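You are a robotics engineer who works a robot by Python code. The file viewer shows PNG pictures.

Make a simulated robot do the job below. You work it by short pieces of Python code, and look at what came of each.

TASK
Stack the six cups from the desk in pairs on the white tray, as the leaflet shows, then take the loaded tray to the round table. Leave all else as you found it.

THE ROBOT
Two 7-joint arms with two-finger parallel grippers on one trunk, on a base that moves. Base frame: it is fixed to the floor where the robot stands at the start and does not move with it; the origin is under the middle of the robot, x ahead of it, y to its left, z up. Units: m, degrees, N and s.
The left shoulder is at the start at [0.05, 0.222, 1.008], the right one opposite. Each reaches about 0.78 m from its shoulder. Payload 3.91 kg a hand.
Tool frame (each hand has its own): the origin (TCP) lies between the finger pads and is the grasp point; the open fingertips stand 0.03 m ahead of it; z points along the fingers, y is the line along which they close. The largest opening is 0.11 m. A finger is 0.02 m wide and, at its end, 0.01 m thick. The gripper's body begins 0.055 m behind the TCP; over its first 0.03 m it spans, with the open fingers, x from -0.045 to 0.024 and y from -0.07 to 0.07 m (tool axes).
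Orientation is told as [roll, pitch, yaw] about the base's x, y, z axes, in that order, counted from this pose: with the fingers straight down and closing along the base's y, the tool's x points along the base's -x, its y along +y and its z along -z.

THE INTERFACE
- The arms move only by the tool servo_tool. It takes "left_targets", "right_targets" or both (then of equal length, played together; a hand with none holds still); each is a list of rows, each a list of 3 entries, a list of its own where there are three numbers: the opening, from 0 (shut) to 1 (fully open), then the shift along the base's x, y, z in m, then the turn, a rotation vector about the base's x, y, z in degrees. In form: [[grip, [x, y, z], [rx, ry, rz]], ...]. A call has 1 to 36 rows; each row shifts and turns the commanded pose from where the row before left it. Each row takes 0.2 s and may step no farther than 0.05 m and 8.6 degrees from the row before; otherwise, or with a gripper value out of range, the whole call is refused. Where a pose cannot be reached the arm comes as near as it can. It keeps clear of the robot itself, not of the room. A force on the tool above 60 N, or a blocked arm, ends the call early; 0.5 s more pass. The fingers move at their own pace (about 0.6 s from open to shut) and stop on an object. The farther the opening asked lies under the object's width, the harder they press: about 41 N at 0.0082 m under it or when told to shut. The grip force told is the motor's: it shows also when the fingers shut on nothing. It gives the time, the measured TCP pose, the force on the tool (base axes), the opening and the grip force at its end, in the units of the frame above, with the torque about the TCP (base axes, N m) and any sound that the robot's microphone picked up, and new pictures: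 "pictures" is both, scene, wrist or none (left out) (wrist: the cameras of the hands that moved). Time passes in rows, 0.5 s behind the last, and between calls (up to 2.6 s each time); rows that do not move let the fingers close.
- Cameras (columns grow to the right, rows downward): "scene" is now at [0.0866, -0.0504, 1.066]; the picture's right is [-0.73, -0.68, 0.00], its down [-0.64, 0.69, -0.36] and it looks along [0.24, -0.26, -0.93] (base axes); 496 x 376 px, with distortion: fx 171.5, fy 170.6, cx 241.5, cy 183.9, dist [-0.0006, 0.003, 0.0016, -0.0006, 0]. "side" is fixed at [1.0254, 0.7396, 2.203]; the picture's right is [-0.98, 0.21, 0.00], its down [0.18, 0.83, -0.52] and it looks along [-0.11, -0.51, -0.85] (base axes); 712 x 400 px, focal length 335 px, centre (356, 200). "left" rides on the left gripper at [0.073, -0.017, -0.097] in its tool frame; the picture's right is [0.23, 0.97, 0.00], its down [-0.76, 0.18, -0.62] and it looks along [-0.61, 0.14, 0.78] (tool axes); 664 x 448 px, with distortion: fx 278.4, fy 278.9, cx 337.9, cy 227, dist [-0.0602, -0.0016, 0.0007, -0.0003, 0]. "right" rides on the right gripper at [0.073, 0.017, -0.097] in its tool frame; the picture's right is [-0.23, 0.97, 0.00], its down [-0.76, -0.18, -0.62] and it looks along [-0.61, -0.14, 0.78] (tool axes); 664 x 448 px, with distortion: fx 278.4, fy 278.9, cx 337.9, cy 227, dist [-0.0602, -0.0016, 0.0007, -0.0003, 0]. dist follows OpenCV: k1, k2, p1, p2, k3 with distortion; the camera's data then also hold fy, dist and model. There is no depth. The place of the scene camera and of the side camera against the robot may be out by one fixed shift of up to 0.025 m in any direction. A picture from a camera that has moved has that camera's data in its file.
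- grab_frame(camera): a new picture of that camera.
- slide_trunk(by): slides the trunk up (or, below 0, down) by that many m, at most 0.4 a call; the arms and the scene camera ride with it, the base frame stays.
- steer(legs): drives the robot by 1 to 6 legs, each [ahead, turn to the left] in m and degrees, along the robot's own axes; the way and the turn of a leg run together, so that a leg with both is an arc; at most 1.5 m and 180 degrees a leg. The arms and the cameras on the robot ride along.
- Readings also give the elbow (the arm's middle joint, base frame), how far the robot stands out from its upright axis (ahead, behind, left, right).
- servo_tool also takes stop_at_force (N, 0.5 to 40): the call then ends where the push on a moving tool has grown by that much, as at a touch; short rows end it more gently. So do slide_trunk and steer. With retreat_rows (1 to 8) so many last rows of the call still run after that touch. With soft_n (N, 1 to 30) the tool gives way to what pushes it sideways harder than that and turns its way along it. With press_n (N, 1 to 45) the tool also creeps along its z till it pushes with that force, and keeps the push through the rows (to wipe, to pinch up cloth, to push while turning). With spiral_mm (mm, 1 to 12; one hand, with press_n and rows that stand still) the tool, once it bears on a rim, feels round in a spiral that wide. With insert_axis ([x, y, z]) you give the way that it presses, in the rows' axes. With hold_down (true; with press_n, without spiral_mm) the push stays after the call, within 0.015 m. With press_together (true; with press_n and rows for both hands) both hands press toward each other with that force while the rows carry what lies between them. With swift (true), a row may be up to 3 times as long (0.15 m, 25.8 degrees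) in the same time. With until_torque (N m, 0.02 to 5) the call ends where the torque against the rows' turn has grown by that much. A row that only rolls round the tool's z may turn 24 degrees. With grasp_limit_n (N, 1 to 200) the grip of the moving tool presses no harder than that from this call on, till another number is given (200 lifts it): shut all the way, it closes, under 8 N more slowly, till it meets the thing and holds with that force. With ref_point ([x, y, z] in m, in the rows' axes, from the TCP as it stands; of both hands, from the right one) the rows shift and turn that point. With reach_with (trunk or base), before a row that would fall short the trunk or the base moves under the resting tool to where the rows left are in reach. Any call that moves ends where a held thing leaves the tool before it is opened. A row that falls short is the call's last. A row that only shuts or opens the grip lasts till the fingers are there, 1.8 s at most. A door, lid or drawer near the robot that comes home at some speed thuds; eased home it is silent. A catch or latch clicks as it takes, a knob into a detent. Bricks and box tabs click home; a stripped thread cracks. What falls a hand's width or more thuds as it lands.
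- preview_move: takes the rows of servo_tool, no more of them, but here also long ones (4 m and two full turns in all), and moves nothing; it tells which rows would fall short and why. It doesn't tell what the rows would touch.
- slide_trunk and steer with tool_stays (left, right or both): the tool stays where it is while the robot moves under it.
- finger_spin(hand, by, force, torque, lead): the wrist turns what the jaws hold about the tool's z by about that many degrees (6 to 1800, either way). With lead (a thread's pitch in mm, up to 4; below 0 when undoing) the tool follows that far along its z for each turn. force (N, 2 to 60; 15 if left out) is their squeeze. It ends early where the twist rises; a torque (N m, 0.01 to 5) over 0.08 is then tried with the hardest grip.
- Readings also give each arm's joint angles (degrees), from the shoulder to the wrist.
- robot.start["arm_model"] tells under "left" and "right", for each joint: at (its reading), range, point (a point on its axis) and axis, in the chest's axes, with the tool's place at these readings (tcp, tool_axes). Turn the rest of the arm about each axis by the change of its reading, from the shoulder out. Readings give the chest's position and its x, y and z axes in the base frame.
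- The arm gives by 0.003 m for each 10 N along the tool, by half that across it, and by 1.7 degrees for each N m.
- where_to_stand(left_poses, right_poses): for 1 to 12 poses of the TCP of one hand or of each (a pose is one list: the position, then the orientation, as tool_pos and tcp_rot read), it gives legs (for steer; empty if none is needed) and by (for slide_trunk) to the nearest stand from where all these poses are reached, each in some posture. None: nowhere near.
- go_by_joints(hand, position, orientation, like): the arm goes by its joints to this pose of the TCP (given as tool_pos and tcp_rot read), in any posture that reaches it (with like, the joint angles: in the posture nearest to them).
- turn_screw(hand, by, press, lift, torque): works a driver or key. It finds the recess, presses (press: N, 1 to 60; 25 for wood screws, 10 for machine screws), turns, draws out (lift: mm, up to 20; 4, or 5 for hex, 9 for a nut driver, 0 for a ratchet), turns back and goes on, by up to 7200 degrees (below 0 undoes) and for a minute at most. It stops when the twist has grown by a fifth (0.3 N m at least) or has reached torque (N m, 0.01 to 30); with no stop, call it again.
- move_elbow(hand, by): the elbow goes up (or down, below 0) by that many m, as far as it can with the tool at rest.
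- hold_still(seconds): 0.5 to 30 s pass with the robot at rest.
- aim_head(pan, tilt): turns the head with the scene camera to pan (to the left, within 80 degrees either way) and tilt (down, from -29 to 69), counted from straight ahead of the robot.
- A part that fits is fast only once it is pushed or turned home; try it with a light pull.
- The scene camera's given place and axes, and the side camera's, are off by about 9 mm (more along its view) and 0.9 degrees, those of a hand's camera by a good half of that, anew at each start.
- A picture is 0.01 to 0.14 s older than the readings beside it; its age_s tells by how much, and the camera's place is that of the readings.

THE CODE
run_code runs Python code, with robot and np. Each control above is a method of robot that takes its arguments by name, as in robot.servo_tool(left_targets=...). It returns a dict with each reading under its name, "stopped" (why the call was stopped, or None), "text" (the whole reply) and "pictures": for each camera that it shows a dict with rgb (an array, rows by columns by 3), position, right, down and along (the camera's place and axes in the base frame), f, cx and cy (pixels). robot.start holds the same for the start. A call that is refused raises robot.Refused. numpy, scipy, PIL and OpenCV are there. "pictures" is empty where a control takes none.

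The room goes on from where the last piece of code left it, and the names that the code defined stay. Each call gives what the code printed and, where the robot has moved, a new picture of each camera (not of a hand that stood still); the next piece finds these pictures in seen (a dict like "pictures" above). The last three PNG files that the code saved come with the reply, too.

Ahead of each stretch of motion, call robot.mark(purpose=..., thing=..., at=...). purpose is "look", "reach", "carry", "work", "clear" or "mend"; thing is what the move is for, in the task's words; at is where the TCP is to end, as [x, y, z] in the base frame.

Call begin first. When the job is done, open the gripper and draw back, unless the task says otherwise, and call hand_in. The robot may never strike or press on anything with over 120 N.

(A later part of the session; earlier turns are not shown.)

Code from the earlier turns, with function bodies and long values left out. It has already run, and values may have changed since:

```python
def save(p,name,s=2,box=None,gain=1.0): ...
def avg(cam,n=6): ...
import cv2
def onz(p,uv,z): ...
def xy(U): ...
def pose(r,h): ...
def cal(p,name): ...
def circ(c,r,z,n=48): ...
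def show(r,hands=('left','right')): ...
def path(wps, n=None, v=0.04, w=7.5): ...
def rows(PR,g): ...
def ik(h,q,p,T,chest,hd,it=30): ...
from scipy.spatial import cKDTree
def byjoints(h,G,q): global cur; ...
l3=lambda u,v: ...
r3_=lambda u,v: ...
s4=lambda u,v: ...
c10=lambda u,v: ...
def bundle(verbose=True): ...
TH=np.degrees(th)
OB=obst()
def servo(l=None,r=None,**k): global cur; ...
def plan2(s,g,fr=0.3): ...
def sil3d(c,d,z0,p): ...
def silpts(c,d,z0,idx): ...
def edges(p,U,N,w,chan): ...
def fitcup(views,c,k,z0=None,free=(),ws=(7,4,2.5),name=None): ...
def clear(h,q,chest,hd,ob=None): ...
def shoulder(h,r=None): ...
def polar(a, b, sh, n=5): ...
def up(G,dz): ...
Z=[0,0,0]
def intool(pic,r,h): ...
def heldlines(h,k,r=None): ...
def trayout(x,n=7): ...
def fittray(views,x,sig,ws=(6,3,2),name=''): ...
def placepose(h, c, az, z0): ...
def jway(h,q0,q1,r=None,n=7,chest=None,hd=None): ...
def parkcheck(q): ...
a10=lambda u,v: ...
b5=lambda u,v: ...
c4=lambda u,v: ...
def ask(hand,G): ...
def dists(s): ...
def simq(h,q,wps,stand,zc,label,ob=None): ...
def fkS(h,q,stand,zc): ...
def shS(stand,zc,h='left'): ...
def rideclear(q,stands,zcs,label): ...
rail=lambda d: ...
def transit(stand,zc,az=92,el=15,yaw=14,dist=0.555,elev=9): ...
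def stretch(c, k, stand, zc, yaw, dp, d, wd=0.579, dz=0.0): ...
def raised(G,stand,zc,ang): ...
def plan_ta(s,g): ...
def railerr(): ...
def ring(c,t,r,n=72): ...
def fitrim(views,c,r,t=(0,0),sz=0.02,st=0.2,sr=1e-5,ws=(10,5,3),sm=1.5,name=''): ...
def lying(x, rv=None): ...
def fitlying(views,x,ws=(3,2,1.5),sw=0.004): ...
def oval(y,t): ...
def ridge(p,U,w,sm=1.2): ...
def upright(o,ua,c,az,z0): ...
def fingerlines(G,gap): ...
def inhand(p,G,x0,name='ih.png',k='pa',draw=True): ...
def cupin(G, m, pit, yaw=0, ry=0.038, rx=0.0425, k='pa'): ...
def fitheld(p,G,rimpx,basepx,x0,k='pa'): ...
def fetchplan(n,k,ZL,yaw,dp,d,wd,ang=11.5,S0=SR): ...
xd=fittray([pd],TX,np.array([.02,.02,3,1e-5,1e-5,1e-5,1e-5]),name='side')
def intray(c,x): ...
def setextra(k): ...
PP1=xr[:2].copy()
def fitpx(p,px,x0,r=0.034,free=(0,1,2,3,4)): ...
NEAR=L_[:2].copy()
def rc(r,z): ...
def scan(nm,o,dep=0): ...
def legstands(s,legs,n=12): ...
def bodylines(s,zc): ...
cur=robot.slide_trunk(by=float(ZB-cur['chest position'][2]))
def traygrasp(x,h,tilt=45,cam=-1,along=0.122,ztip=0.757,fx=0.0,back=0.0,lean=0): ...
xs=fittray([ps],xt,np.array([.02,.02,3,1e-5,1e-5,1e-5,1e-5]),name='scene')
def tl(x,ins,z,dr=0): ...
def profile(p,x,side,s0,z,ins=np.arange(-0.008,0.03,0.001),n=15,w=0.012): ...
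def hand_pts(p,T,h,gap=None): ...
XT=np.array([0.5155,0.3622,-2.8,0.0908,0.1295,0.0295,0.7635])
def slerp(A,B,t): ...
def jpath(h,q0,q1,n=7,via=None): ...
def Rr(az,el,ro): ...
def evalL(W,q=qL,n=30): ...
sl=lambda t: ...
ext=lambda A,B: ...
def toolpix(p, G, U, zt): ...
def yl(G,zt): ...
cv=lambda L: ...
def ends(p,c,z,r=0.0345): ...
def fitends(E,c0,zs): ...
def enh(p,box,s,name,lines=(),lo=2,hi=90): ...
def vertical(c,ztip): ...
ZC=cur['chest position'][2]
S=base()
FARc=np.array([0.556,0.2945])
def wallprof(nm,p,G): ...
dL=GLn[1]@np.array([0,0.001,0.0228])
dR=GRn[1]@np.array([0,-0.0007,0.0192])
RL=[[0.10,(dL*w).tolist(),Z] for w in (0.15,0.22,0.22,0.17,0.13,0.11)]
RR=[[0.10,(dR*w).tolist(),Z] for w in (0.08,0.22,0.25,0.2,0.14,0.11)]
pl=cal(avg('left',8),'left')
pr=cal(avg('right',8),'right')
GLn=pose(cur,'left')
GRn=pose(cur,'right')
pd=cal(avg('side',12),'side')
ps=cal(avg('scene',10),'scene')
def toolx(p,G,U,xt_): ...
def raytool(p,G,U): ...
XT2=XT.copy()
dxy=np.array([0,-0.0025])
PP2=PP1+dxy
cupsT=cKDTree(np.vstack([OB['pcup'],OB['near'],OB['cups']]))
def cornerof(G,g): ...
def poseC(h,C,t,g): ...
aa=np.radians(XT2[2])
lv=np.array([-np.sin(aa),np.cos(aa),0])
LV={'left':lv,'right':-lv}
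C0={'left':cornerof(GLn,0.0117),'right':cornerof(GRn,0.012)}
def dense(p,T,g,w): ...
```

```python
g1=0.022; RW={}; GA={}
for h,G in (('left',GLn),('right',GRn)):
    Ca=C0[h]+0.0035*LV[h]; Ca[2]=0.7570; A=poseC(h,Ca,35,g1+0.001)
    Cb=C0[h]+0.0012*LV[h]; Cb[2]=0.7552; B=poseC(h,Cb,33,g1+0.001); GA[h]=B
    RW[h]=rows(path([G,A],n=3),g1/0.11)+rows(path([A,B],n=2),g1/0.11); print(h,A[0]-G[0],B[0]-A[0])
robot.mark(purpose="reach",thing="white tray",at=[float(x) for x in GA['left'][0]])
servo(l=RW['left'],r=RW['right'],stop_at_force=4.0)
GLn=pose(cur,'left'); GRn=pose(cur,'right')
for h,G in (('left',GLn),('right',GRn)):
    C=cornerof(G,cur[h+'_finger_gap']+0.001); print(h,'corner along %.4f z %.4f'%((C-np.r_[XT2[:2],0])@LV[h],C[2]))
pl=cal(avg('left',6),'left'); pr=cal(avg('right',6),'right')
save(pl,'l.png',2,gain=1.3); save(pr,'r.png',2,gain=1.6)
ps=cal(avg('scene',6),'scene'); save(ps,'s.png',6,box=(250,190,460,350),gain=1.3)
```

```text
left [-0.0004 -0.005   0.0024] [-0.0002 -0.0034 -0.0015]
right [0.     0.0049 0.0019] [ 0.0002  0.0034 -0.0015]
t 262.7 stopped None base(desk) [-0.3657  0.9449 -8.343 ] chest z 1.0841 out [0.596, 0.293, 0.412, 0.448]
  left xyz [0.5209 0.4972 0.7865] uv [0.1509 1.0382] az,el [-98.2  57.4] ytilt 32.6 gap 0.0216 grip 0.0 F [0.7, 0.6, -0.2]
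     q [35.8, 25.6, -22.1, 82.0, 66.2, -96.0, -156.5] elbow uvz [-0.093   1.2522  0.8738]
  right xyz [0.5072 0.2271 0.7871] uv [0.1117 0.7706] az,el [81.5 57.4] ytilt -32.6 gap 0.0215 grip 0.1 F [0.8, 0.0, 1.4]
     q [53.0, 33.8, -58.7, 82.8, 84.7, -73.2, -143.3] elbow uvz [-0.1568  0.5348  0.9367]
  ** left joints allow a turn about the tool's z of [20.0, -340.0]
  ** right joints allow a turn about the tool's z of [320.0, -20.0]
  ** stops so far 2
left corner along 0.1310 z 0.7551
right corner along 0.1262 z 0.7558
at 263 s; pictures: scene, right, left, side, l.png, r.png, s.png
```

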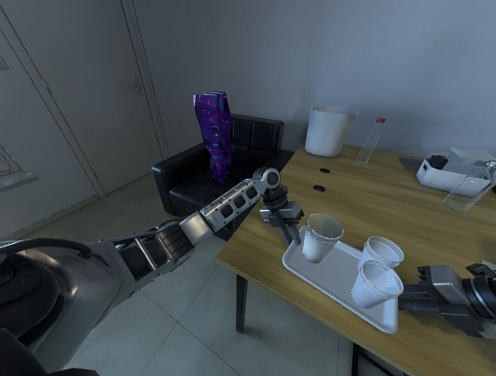

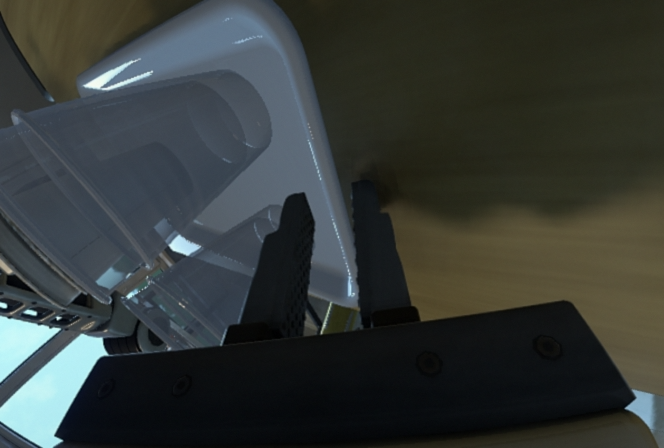

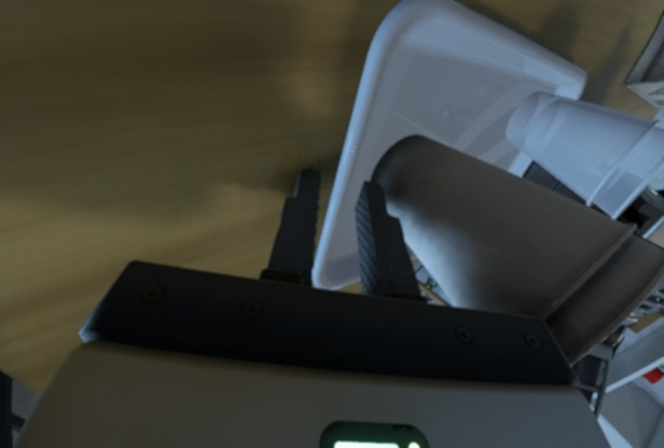

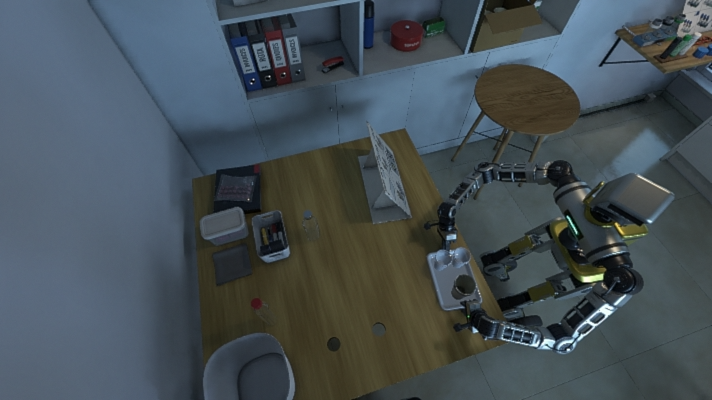

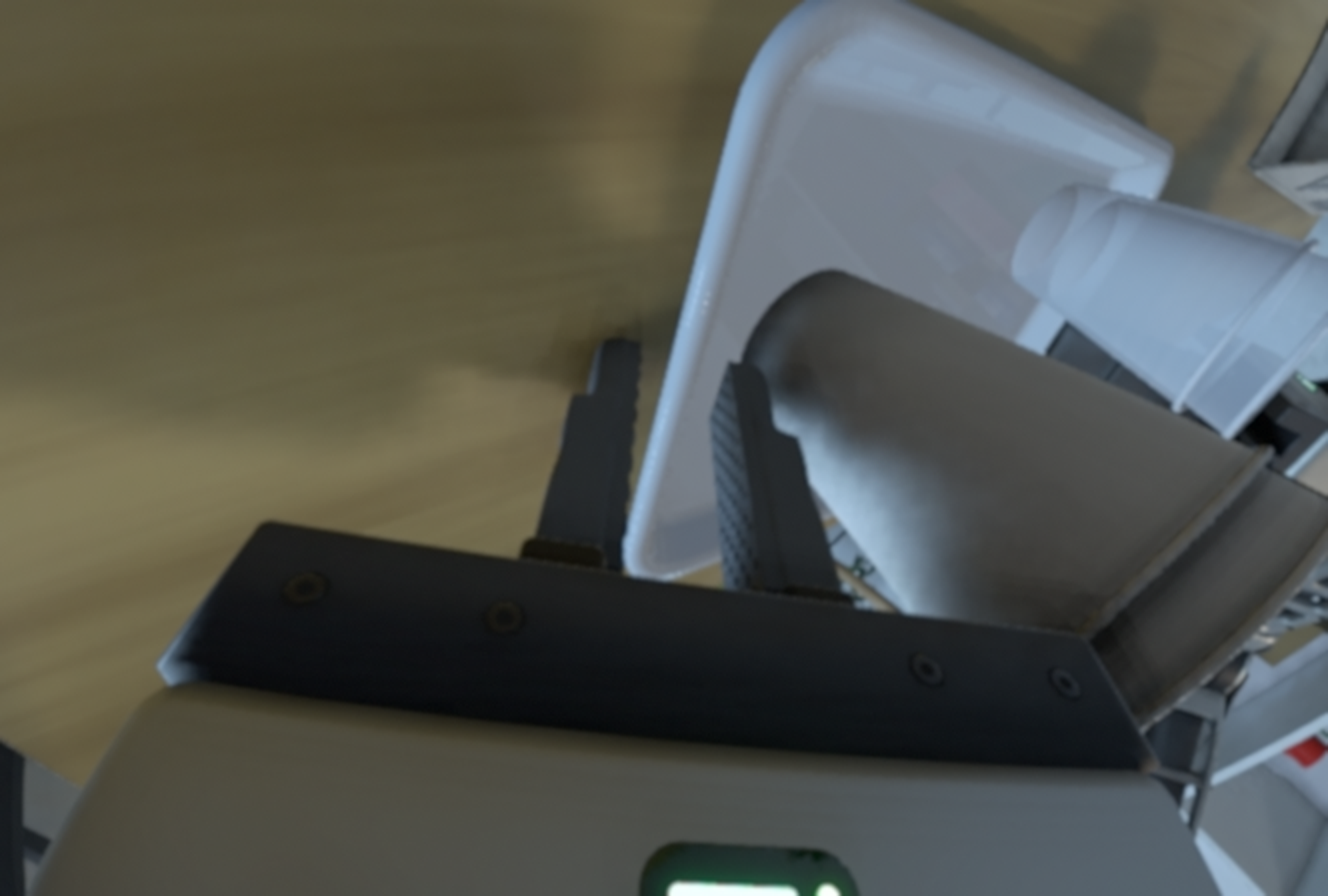

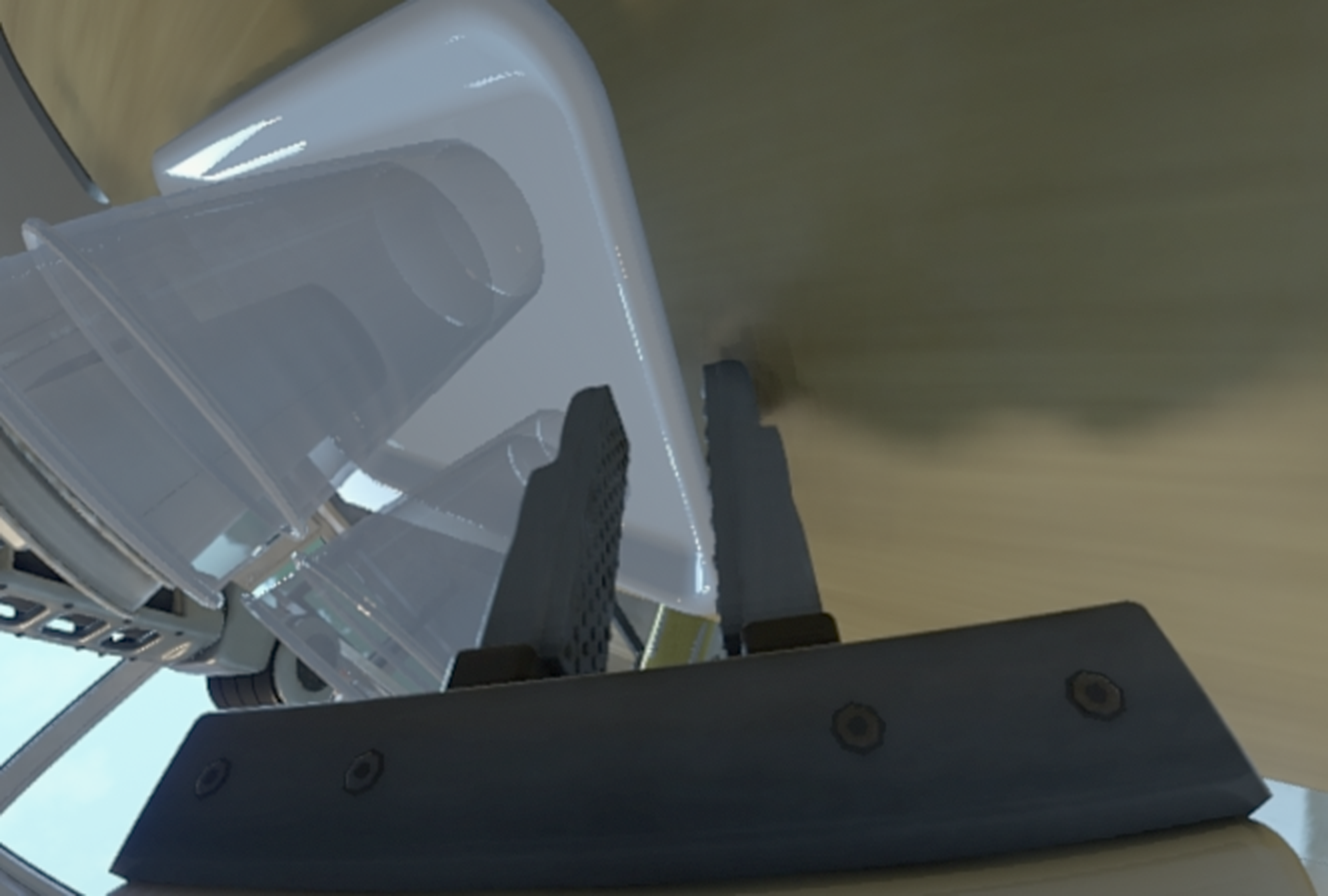

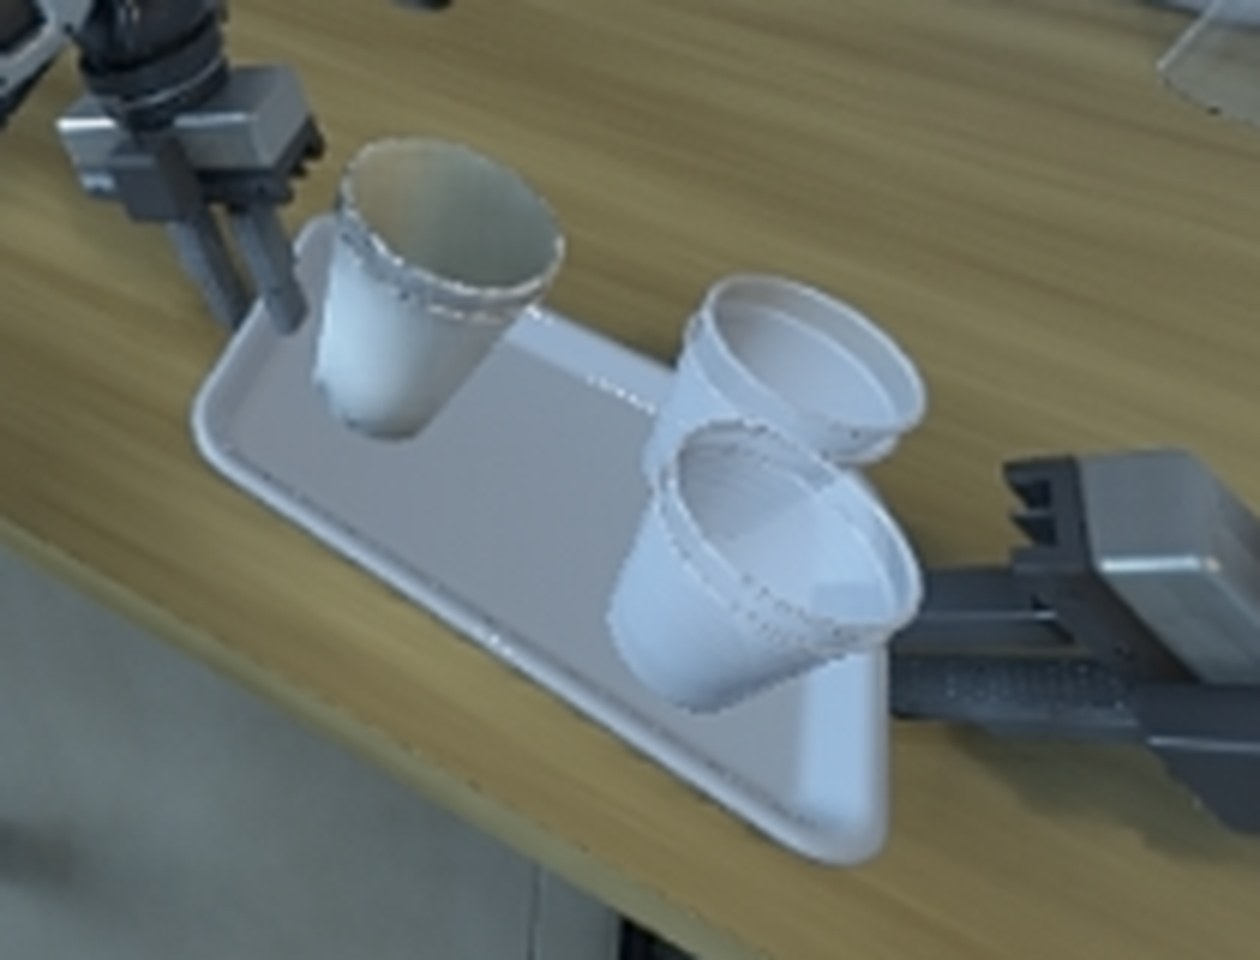

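```python
RW={}
for h,G in (('left',GLn),('right',GRn)):
    yup=np.sign(G[1][2,1])*G[1][:,1]
    RW[h]=[[(0.022-0.0032*(i+1))/0.11,(-0.0016*0.8*yup).tolist(),Z] for i in range(5)]
servo(l=RW['left'],r=RW['right'],stop_at_force=3.0)
GLn=pose(cur,'left'); GRn=pose(cur,'right')
for h,G in (('left',GLn),('right',GRn)):
    C=cornerof(G,cur[h+'_finger_gap']+0.001); print(h,'corner along %.4f z %.4f'%((C-np.r_[XT2[:2],0])@LV[h],C[2]))
pl=cal(avg('left',6),'left'); pr=cal(avg('right',6),'right')
save(pl,'l.png',6,box=(260,90,420,260),gain=1.3); save(pr,'r.png',6,box=(250,100,410,270),gain=1.6)
```

```text
t 264.0 stopped stopped in row 4 (left hand): the force on the tool changed by as much as was asked; the commanded pose now lies on the row's line, as far along as the tool got base(desk) [-0.3657  0.9449 -8.343 ] chest z 1.0841 out [0.595, 0.293, 0.413, 0.449]
  left xyz [0.5204 0.5005 0.7866] uv [0.1508 1.0415] az,el [-97.9  57. ] ytilt 33.0 gap 0.01 grip 1.0 F [0.9, -2.3, -0.1]
     q [35.7, 25.8, -21.8, 82.0, 66.5, -96.0, -156.8] elbow uvz [-0.0949  1.2508  0.8754]
  right xyz [0.5062 0.225  0.7855] uv [0.1105 0.7686] az,el [81.  56.7] ytilt -33.3 gap 0.0091 grip 1.9 F [0.4, 2.2, 1.9]
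     q [52.6, 34.1, -58.3, 83.0, 85.1, -72.9, -143.9] elbow uvz [-0.1616  0.5332  0.9348]
  ** left joints allow a turn about the tool's z of [10.0, -340.0]
  ** right joints allow a turn about the tool's z of [320.0, -20.0]
  ** stops so far 2
  ** stopped in row 4 (left hand) the force on the tool changed by as much as was asked; the commanded pose now lies on the row's line, as far along as the tool got
left corner along 0.1291 z 0.7584
right corner along 0.1227 z 0.7577
at 264 s; pictures: scene, right, left, side, l.png, r.png
```

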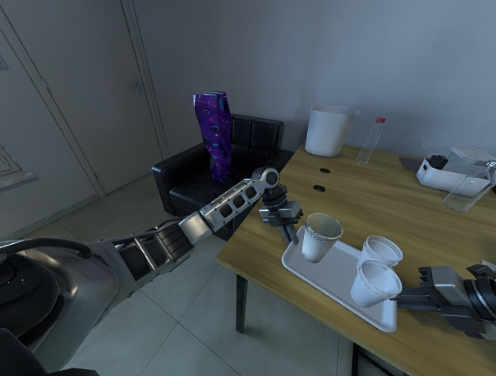

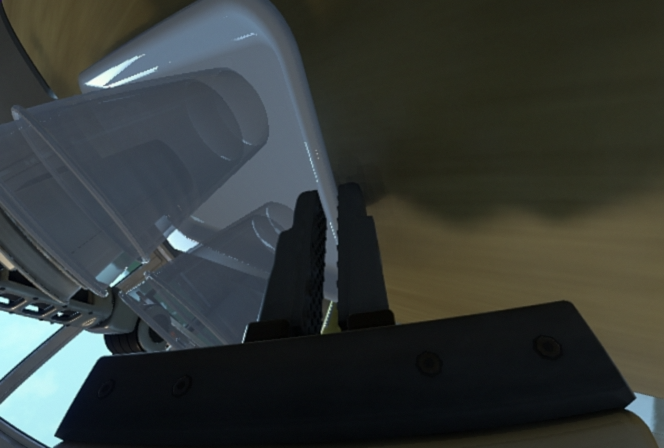

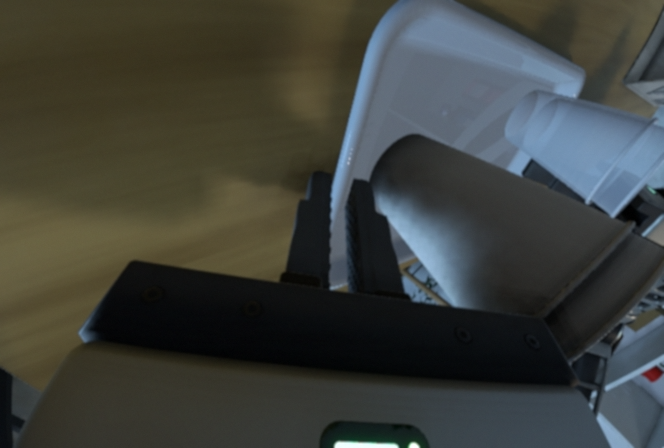

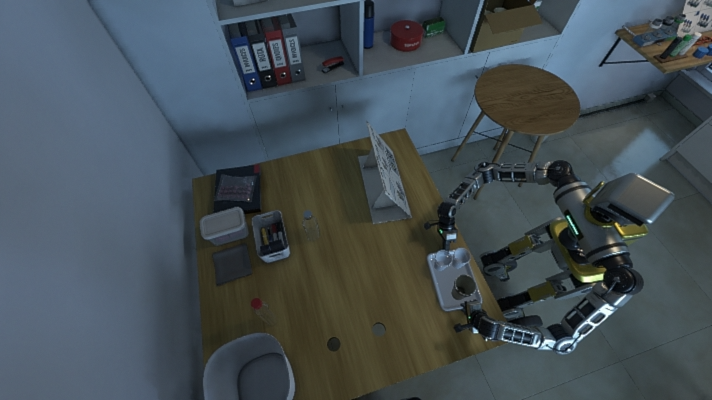

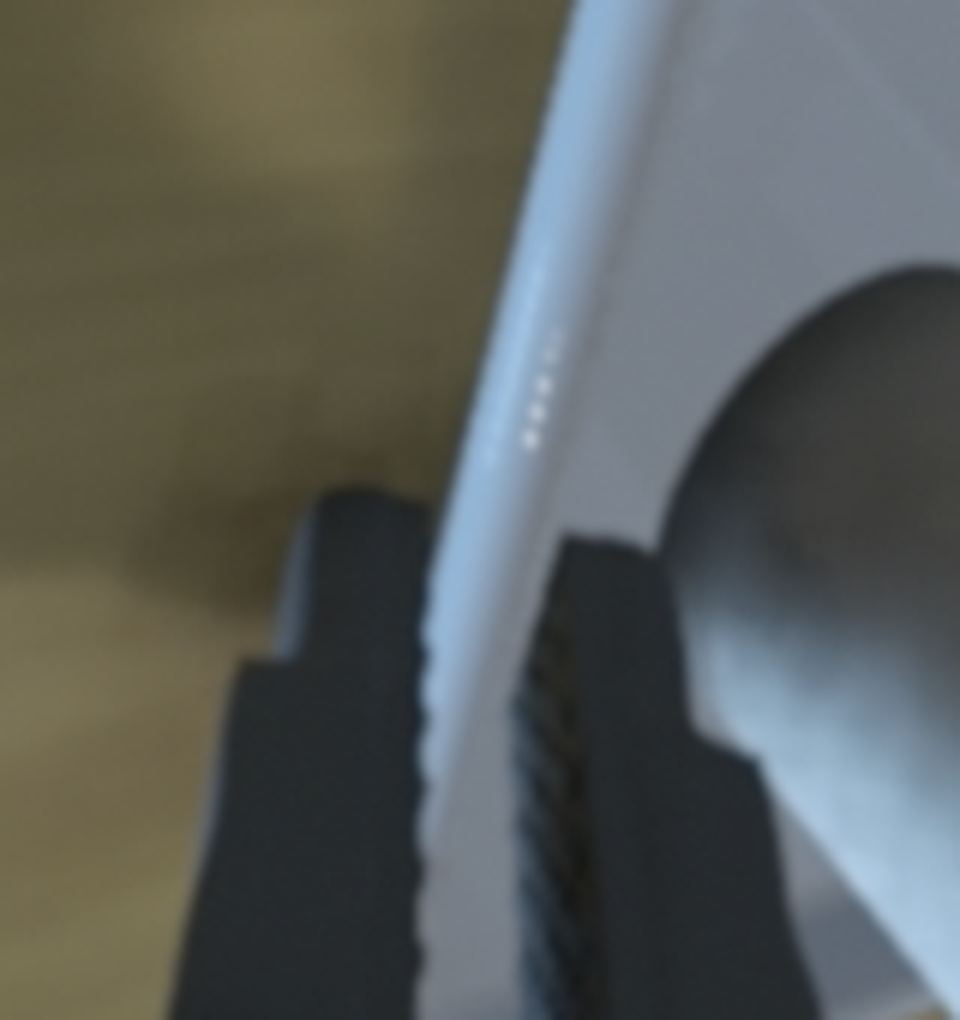

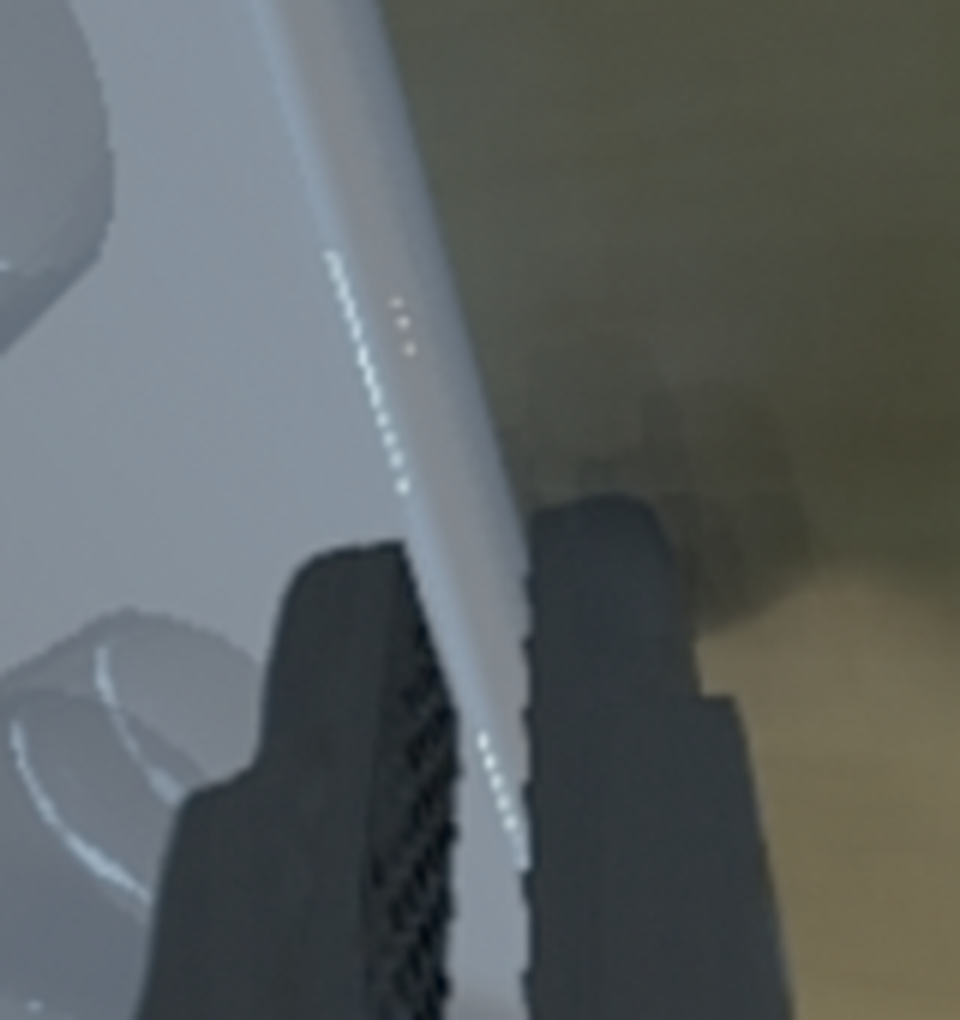

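```python
import inspect
print(cur['text'])
pl=robot.grab_frame(camera='left'); pr=robot.grab_frame(camera='right'); ps=robot.grab_frame(camera='scene')
print(pl.keys())
```

```text
time: 264.0
left_tool_pos: [0.5204, 0.5005, 0.7866]
left_tcp_rot: [33.0, 0.2, 177.2]
left_force: [0.9, -2.3, -0.1]
left_moment: [-0.06, 0.06, 0.01]
left_finger_gap: 0.01
left_grasp_force: 1.0
left_joint angles: [35.7, 25.8, -21.8, 82.0, 66.5, -96.0, -156.8]
left_elbow: [0.256, 0.6855, 0.8754]
right_tool_pos: [0.5062, 0.225, 0.7855]
right_tcp_rot: [-33.3, 0.3, 176.9]
right_force: [0.4, 2.2, 1.9]
right_moment: [0.1, -0.01, 0.0]
right_finger_gap: 0.0091
right_grasp_force: 1.9
right_joint angles: [52.6, 34.1, -58.3, 83.0, 85.1, -72.9, -143.9]
right_elbow: [0.2577, -0.0352, 0.9348]
left joints allow a turn about the tool's z of: [10.0, -340.0]
right joints allow a turn about the tool's z of: [320.0, -20.0]
trunk travel left (down, up): [-0.326, 0.156]
robot x, y, heading: [0.0154, 0.3553, -2.9]
stands out: [0.595, 0.293, 0.413, 0.449]
chest position: [0.0177, 0.3541, 1.0841]
chest axes: [[0.9986, -0.0525, 0.0001], [0.0525, 0.9986, 0.0], [-0.0001, 0.0, 1.0]]
head pan, tilt: [38.0, 35.0]
stops so far: 2
stopped in row 4 (left hand): the force on the tool changed by as much as was asked; the commanded pose now lies on the row's line, as far along as the tool got
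dict_keys(['stopped', 'text', 'taken', 'pictures'])
at 264 s; pictures: none, as the robot has not moved
```

```python
L0=avg('left',5); R0=avg('right',5); S0=avg('scene',5)
save(L0,'l.png',1.6); save(R0,'r.png',1.6); save(S0,'s.png',2)
```

```text
at 264 s; pictures: l.png, r.png, s.png
```

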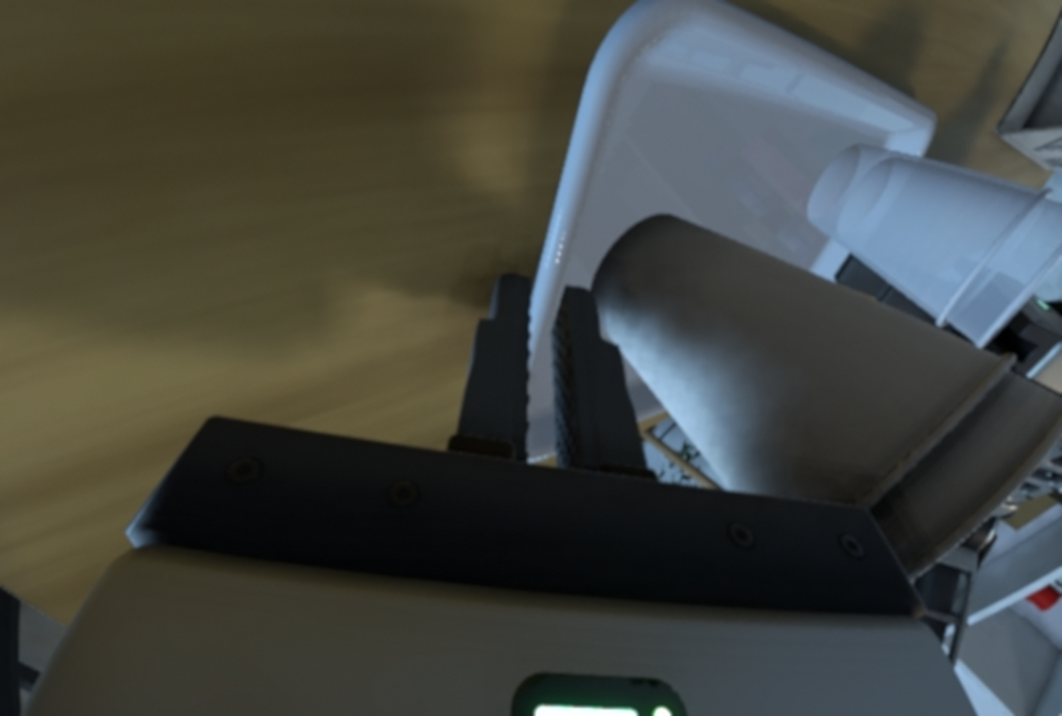

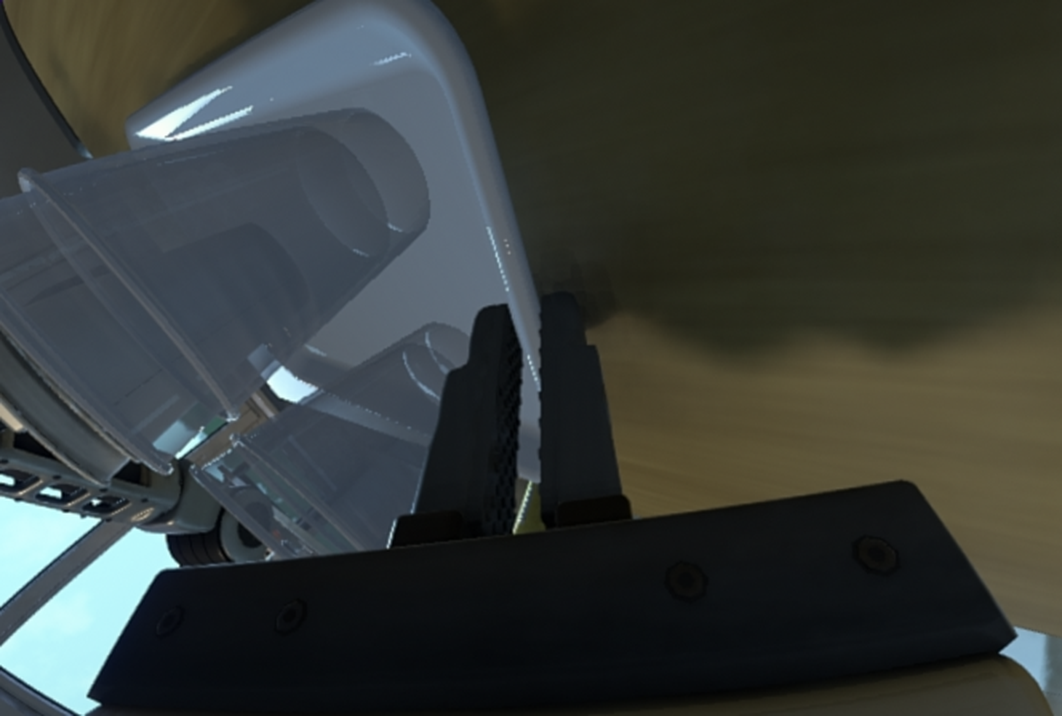

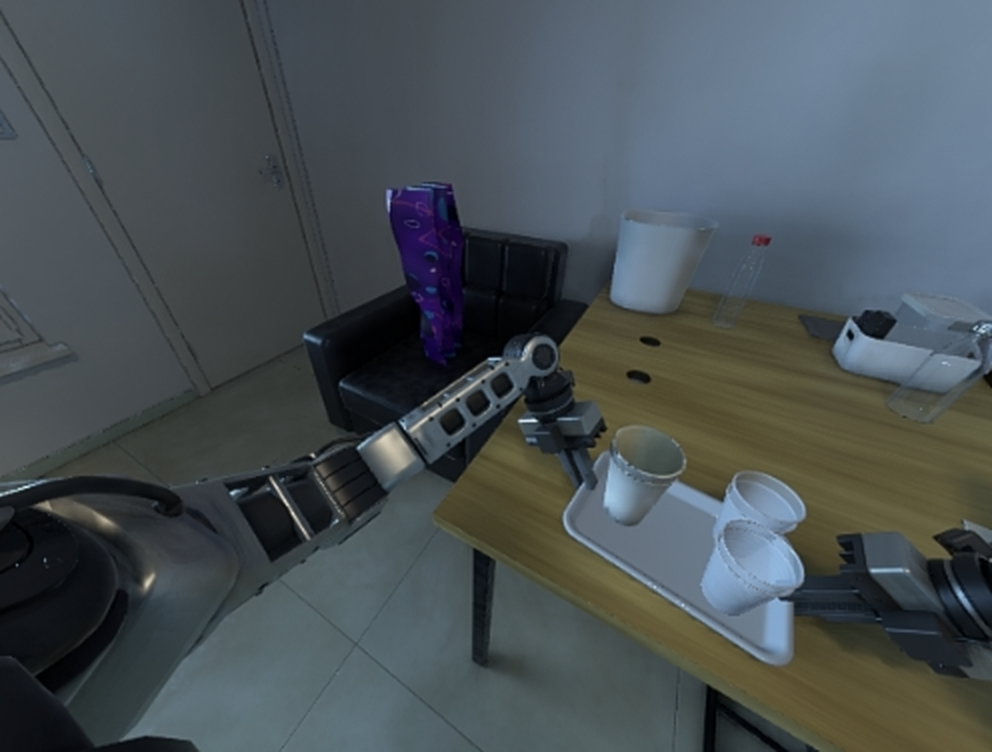

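```python
robot.mark(purpose='reach',thing='white tray',at=[0.5204,0.5005,0.7866])
z=[0,0,0]
r=servo(l=[[0,z,z]]*5,r=[[0,z,z]]*5,grasp_limit_n=20,pictures='both')
print(r['left_moment'],r['right_moment'])
```

```text
t 265.4 stopped None base(desk) [-0.3657  0.9449 -8.343 ] chest z 1.0841 out [0.595, 0.293, 0.412, 0.449]
Traceback (most recent call last):
  File "code29", line 19, in servo
    cur=robot.servo_tool(**a,**k); show(cur,[h for h,x in (('left',l),('right',r)) if x is not None]); return cur
                                   ~~~~^^^^^^^^^^^^^^^^^^^^^^^^^^^^^^^^^^^^^^^^^^^^^^^^^^^^^^^^^^^^^^
  File "code16", line 11, in show
    p,T=pose(r,h); z=T[:,2]
        ~~~~^^^^^
  File "code12", line 2, in pose
    def pose(r,h): return np.array(r[h+'_tool_pos']),R_from(r[h+'_tcp_rot'])
                                                     ~~~~~~^^^^^^^^^^^^^^^^^
  File "code6", line 3, in R_from
    def R_from(rpy): return Rot.from_euler('xyz',rpy,degrees=True).as_matrix()@R0
                            ~~~~~~~~~~~~~~~~~~~~~~~~~~~~~~~~~~~~~~~~~~~~~~~~~~^~~
ValueError: matmul: Input operand 1 does not have enough dimensions (has 0, gufunc core with signature (n?,k),(k,m?)->(n?,m?) requires 1)
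at 265 s; pictures: scene, side
```

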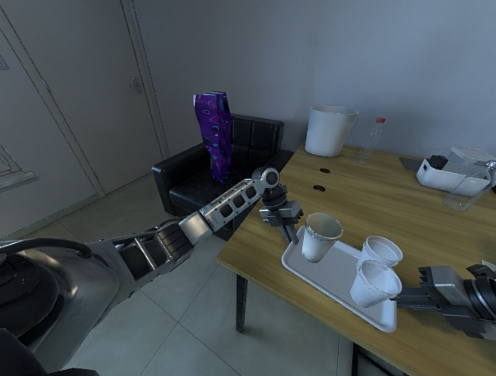

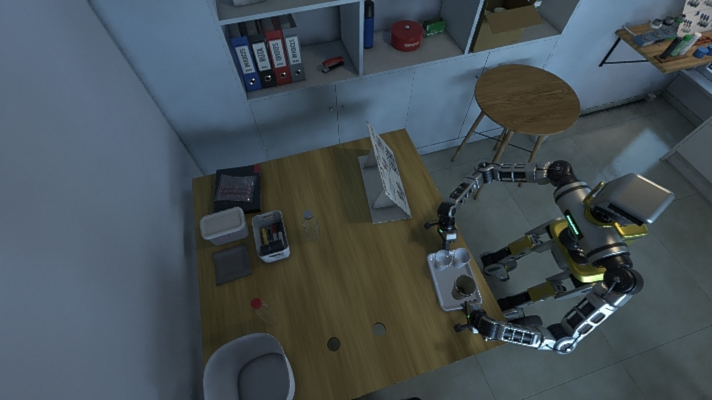

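```python
picR0=R0; picL0=L0; picS0=S0
R0=np.diag([-1.,1,-1])
import types
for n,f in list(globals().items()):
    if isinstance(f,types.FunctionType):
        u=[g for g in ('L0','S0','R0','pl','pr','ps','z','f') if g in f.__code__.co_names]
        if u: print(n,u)
show(cur); print(cur['text'])
pL=avg('left',4); pR=avg('right',4)
save(pL,'l.png',1.6); save(pR,'r.png',1.6)
```

```text
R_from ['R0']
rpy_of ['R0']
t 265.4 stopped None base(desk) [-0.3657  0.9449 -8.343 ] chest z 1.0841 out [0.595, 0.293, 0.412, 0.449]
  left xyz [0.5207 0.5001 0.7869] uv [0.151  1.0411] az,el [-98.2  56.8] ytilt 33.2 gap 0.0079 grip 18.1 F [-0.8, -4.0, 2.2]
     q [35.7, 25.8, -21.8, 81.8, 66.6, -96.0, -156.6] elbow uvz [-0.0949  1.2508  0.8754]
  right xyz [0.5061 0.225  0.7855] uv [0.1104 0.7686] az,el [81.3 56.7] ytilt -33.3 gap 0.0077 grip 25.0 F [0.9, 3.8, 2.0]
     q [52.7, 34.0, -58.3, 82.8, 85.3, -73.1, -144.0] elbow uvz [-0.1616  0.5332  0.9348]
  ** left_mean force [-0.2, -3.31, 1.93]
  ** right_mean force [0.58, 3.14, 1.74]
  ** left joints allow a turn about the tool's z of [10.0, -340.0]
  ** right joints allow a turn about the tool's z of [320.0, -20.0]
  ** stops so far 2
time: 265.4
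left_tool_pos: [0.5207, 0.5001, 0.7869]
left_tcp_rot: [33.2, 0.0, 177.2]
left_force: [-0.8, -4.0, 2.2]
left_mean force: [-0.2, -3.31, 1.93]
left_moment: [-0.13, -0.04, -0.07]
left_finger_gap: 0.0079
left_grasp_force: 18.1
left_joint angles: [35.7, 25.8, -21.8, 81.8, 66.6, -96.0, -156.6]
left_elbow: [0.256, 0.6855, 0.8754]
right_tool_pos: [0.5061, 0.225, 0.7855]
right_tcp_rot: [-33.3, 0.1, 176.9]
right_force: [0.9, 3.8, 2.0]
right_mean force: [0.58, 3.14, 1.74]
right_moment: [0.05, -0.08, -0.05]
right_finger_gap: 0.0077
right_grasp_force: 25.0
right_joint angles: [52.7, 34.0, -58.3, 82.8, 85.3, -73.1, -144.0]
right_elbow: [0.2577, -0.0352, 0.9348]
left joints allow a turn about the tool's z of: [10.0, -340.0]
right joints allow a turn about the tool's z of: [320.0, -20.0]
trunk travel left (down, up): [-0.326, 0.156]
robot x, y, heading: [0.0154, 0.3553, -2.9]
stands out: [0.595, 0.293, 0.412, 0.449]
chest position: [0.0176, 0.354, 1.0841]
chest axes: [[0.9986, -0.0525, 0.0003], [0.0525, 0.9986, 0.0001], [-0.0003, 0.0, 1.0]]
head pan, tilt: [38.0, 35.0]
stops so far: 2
at 265 s; pictures: l.png, r.png
```

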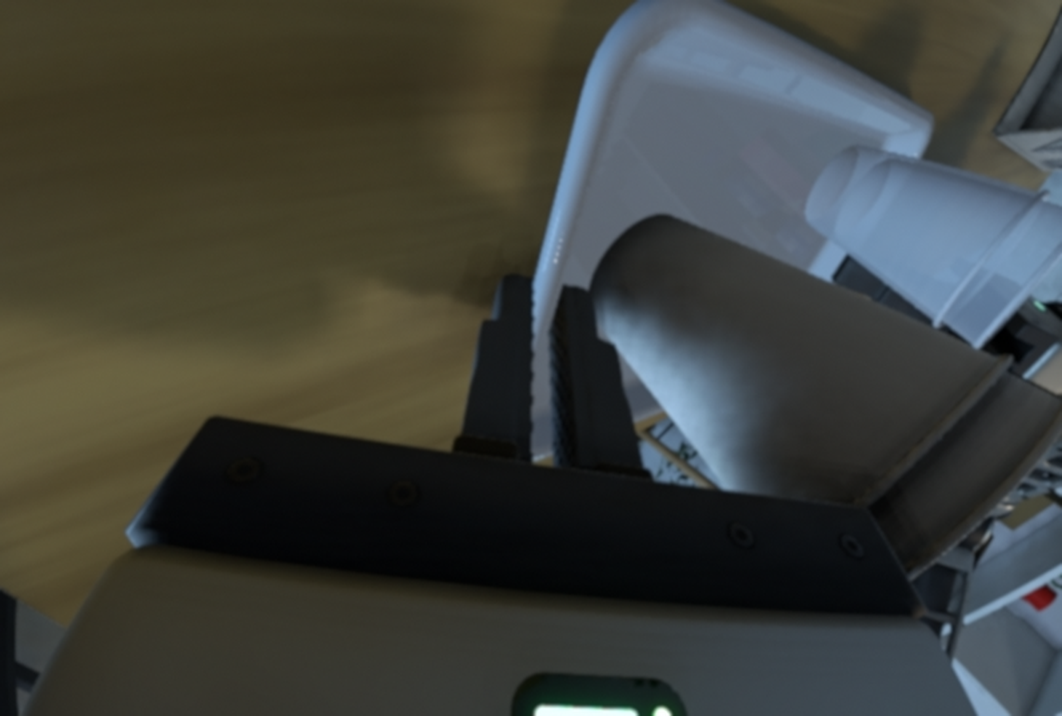

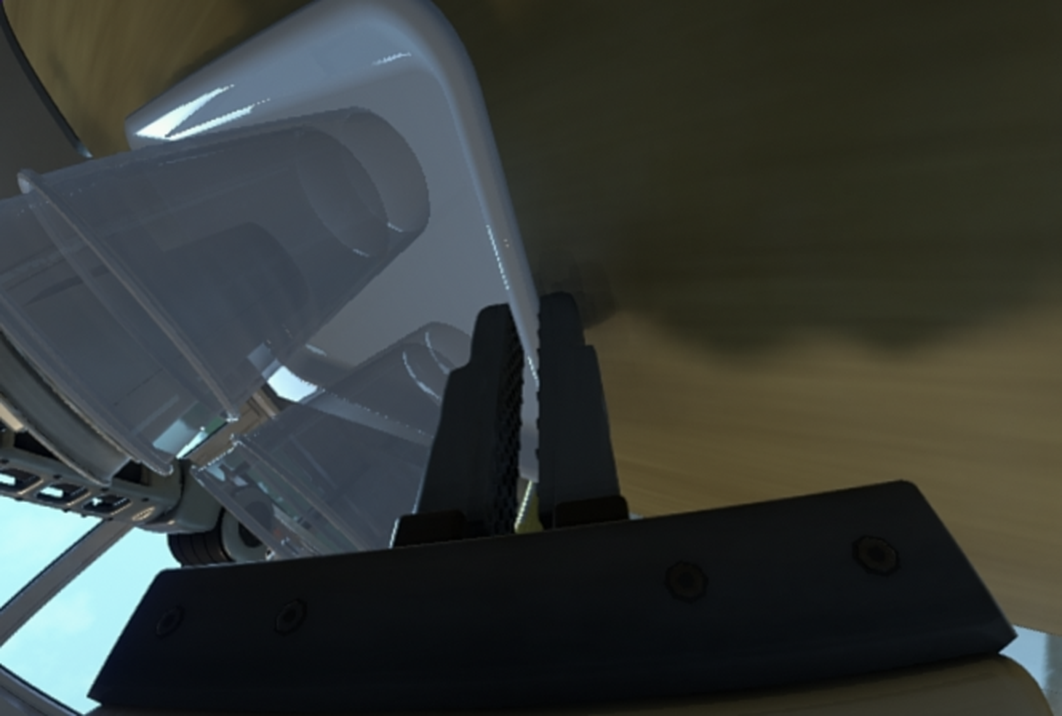

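```python
pl_,Rl_=pose(cur,'left'); pr_,Rr_=pose(cur,'right')
for dz in (0.10,0.12):
    pv=robot.preview_move(left_targets=[[0,[0,0,dz],[0,0,0]]],right_targets=[[0,[0,0,dz],[0,0,0]]])
    print(pv['text'])
pv=robot.preview_move(left_targets=[[0,[-0.05,0,0.10],[0,0,0]]],right_targets=[[0,[-0.05,0,0.10],[0,0,0]]]); print(pv['text'])
```

```text
every row is in reach
every row is in reach
every row is in reach
at 265 s; pictures: scene, side
```

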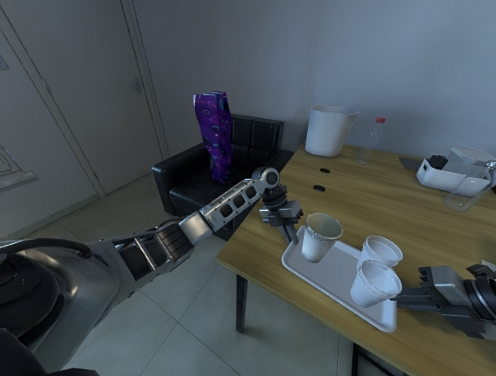

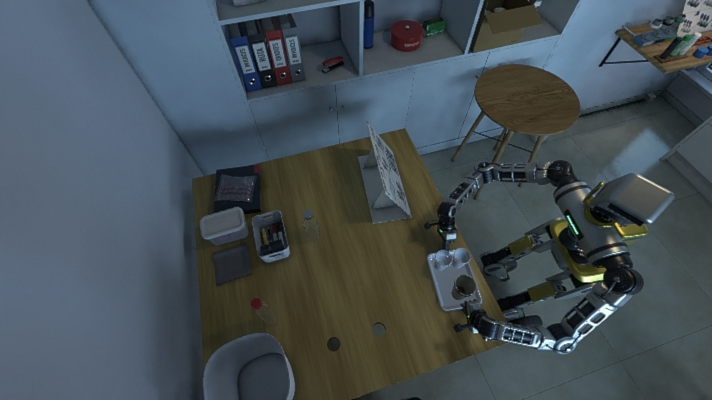

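```python
robot.mark(purpose='carry',thing='loaded white tray',at=[0.5207,0.5001,0.887])
zz0=[0,0,0]
st=[0.001,0.002,0.004,0.005,0.004,0.003,0.001,0,0]
rw=[[0,[0,0,d],zz0] for d in st]
res=servo(l=rw,r=rw)
print(res['left_moment'],res['right_moment'])
pL2=avg('left',4); pR2=avg('right',4)
save(pL2,'l.png',1.6); save(pR2,'r.png',1.6)
```

```text
t 267.3 stopped None base(desk) [-0.3657  0.9449 -8.343 ] chest z 1.0841 out [0.596, 0.293, 0.414, 0.451]
  left xyz [0.5201 0.4997 0.806 ] uv [0.1504 1.0408] az,el [-97.9  57.1] ytilt 32.9 gap 0.0079 grip 17.3 F [1.0, -2.5, -0.6]
     q [37.1, 26.1, -21.5, 83.8, 67.3, -98.1, -154.1] elbow uvz [-0.0857  1.2522  0.8804]
  right xyz [0.5062 0.2236 0.8055] uv [0.1104 0.7672] az,el [81.5 56.9] ytilt -33.1 gap 0.0077 grip 25.5 F [-0.2, 1.5, -0.2]
     q [54.2, 34.5, -57.6, 84.2, 85.8, -75.0, -142.5] elbow uvz [-0.1584  0.5311  0.9443]
  ** left_mean force [-0.14, -1.75, -0.67]
  ** right_mean force [-0.2, 1.27, -0.17]
  ** left joints allow a turn about the tool's z of [20.0, -340.0]
  ** right joints allow a turn about the tool's z of [310.0, -30.0]
  ** stops so far 2
[-0.01, -0.06, 0.05] [0.11, 0.08, 0.05]
at 267 s; pictures: scene, right, left, side, l.png, r.png
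```

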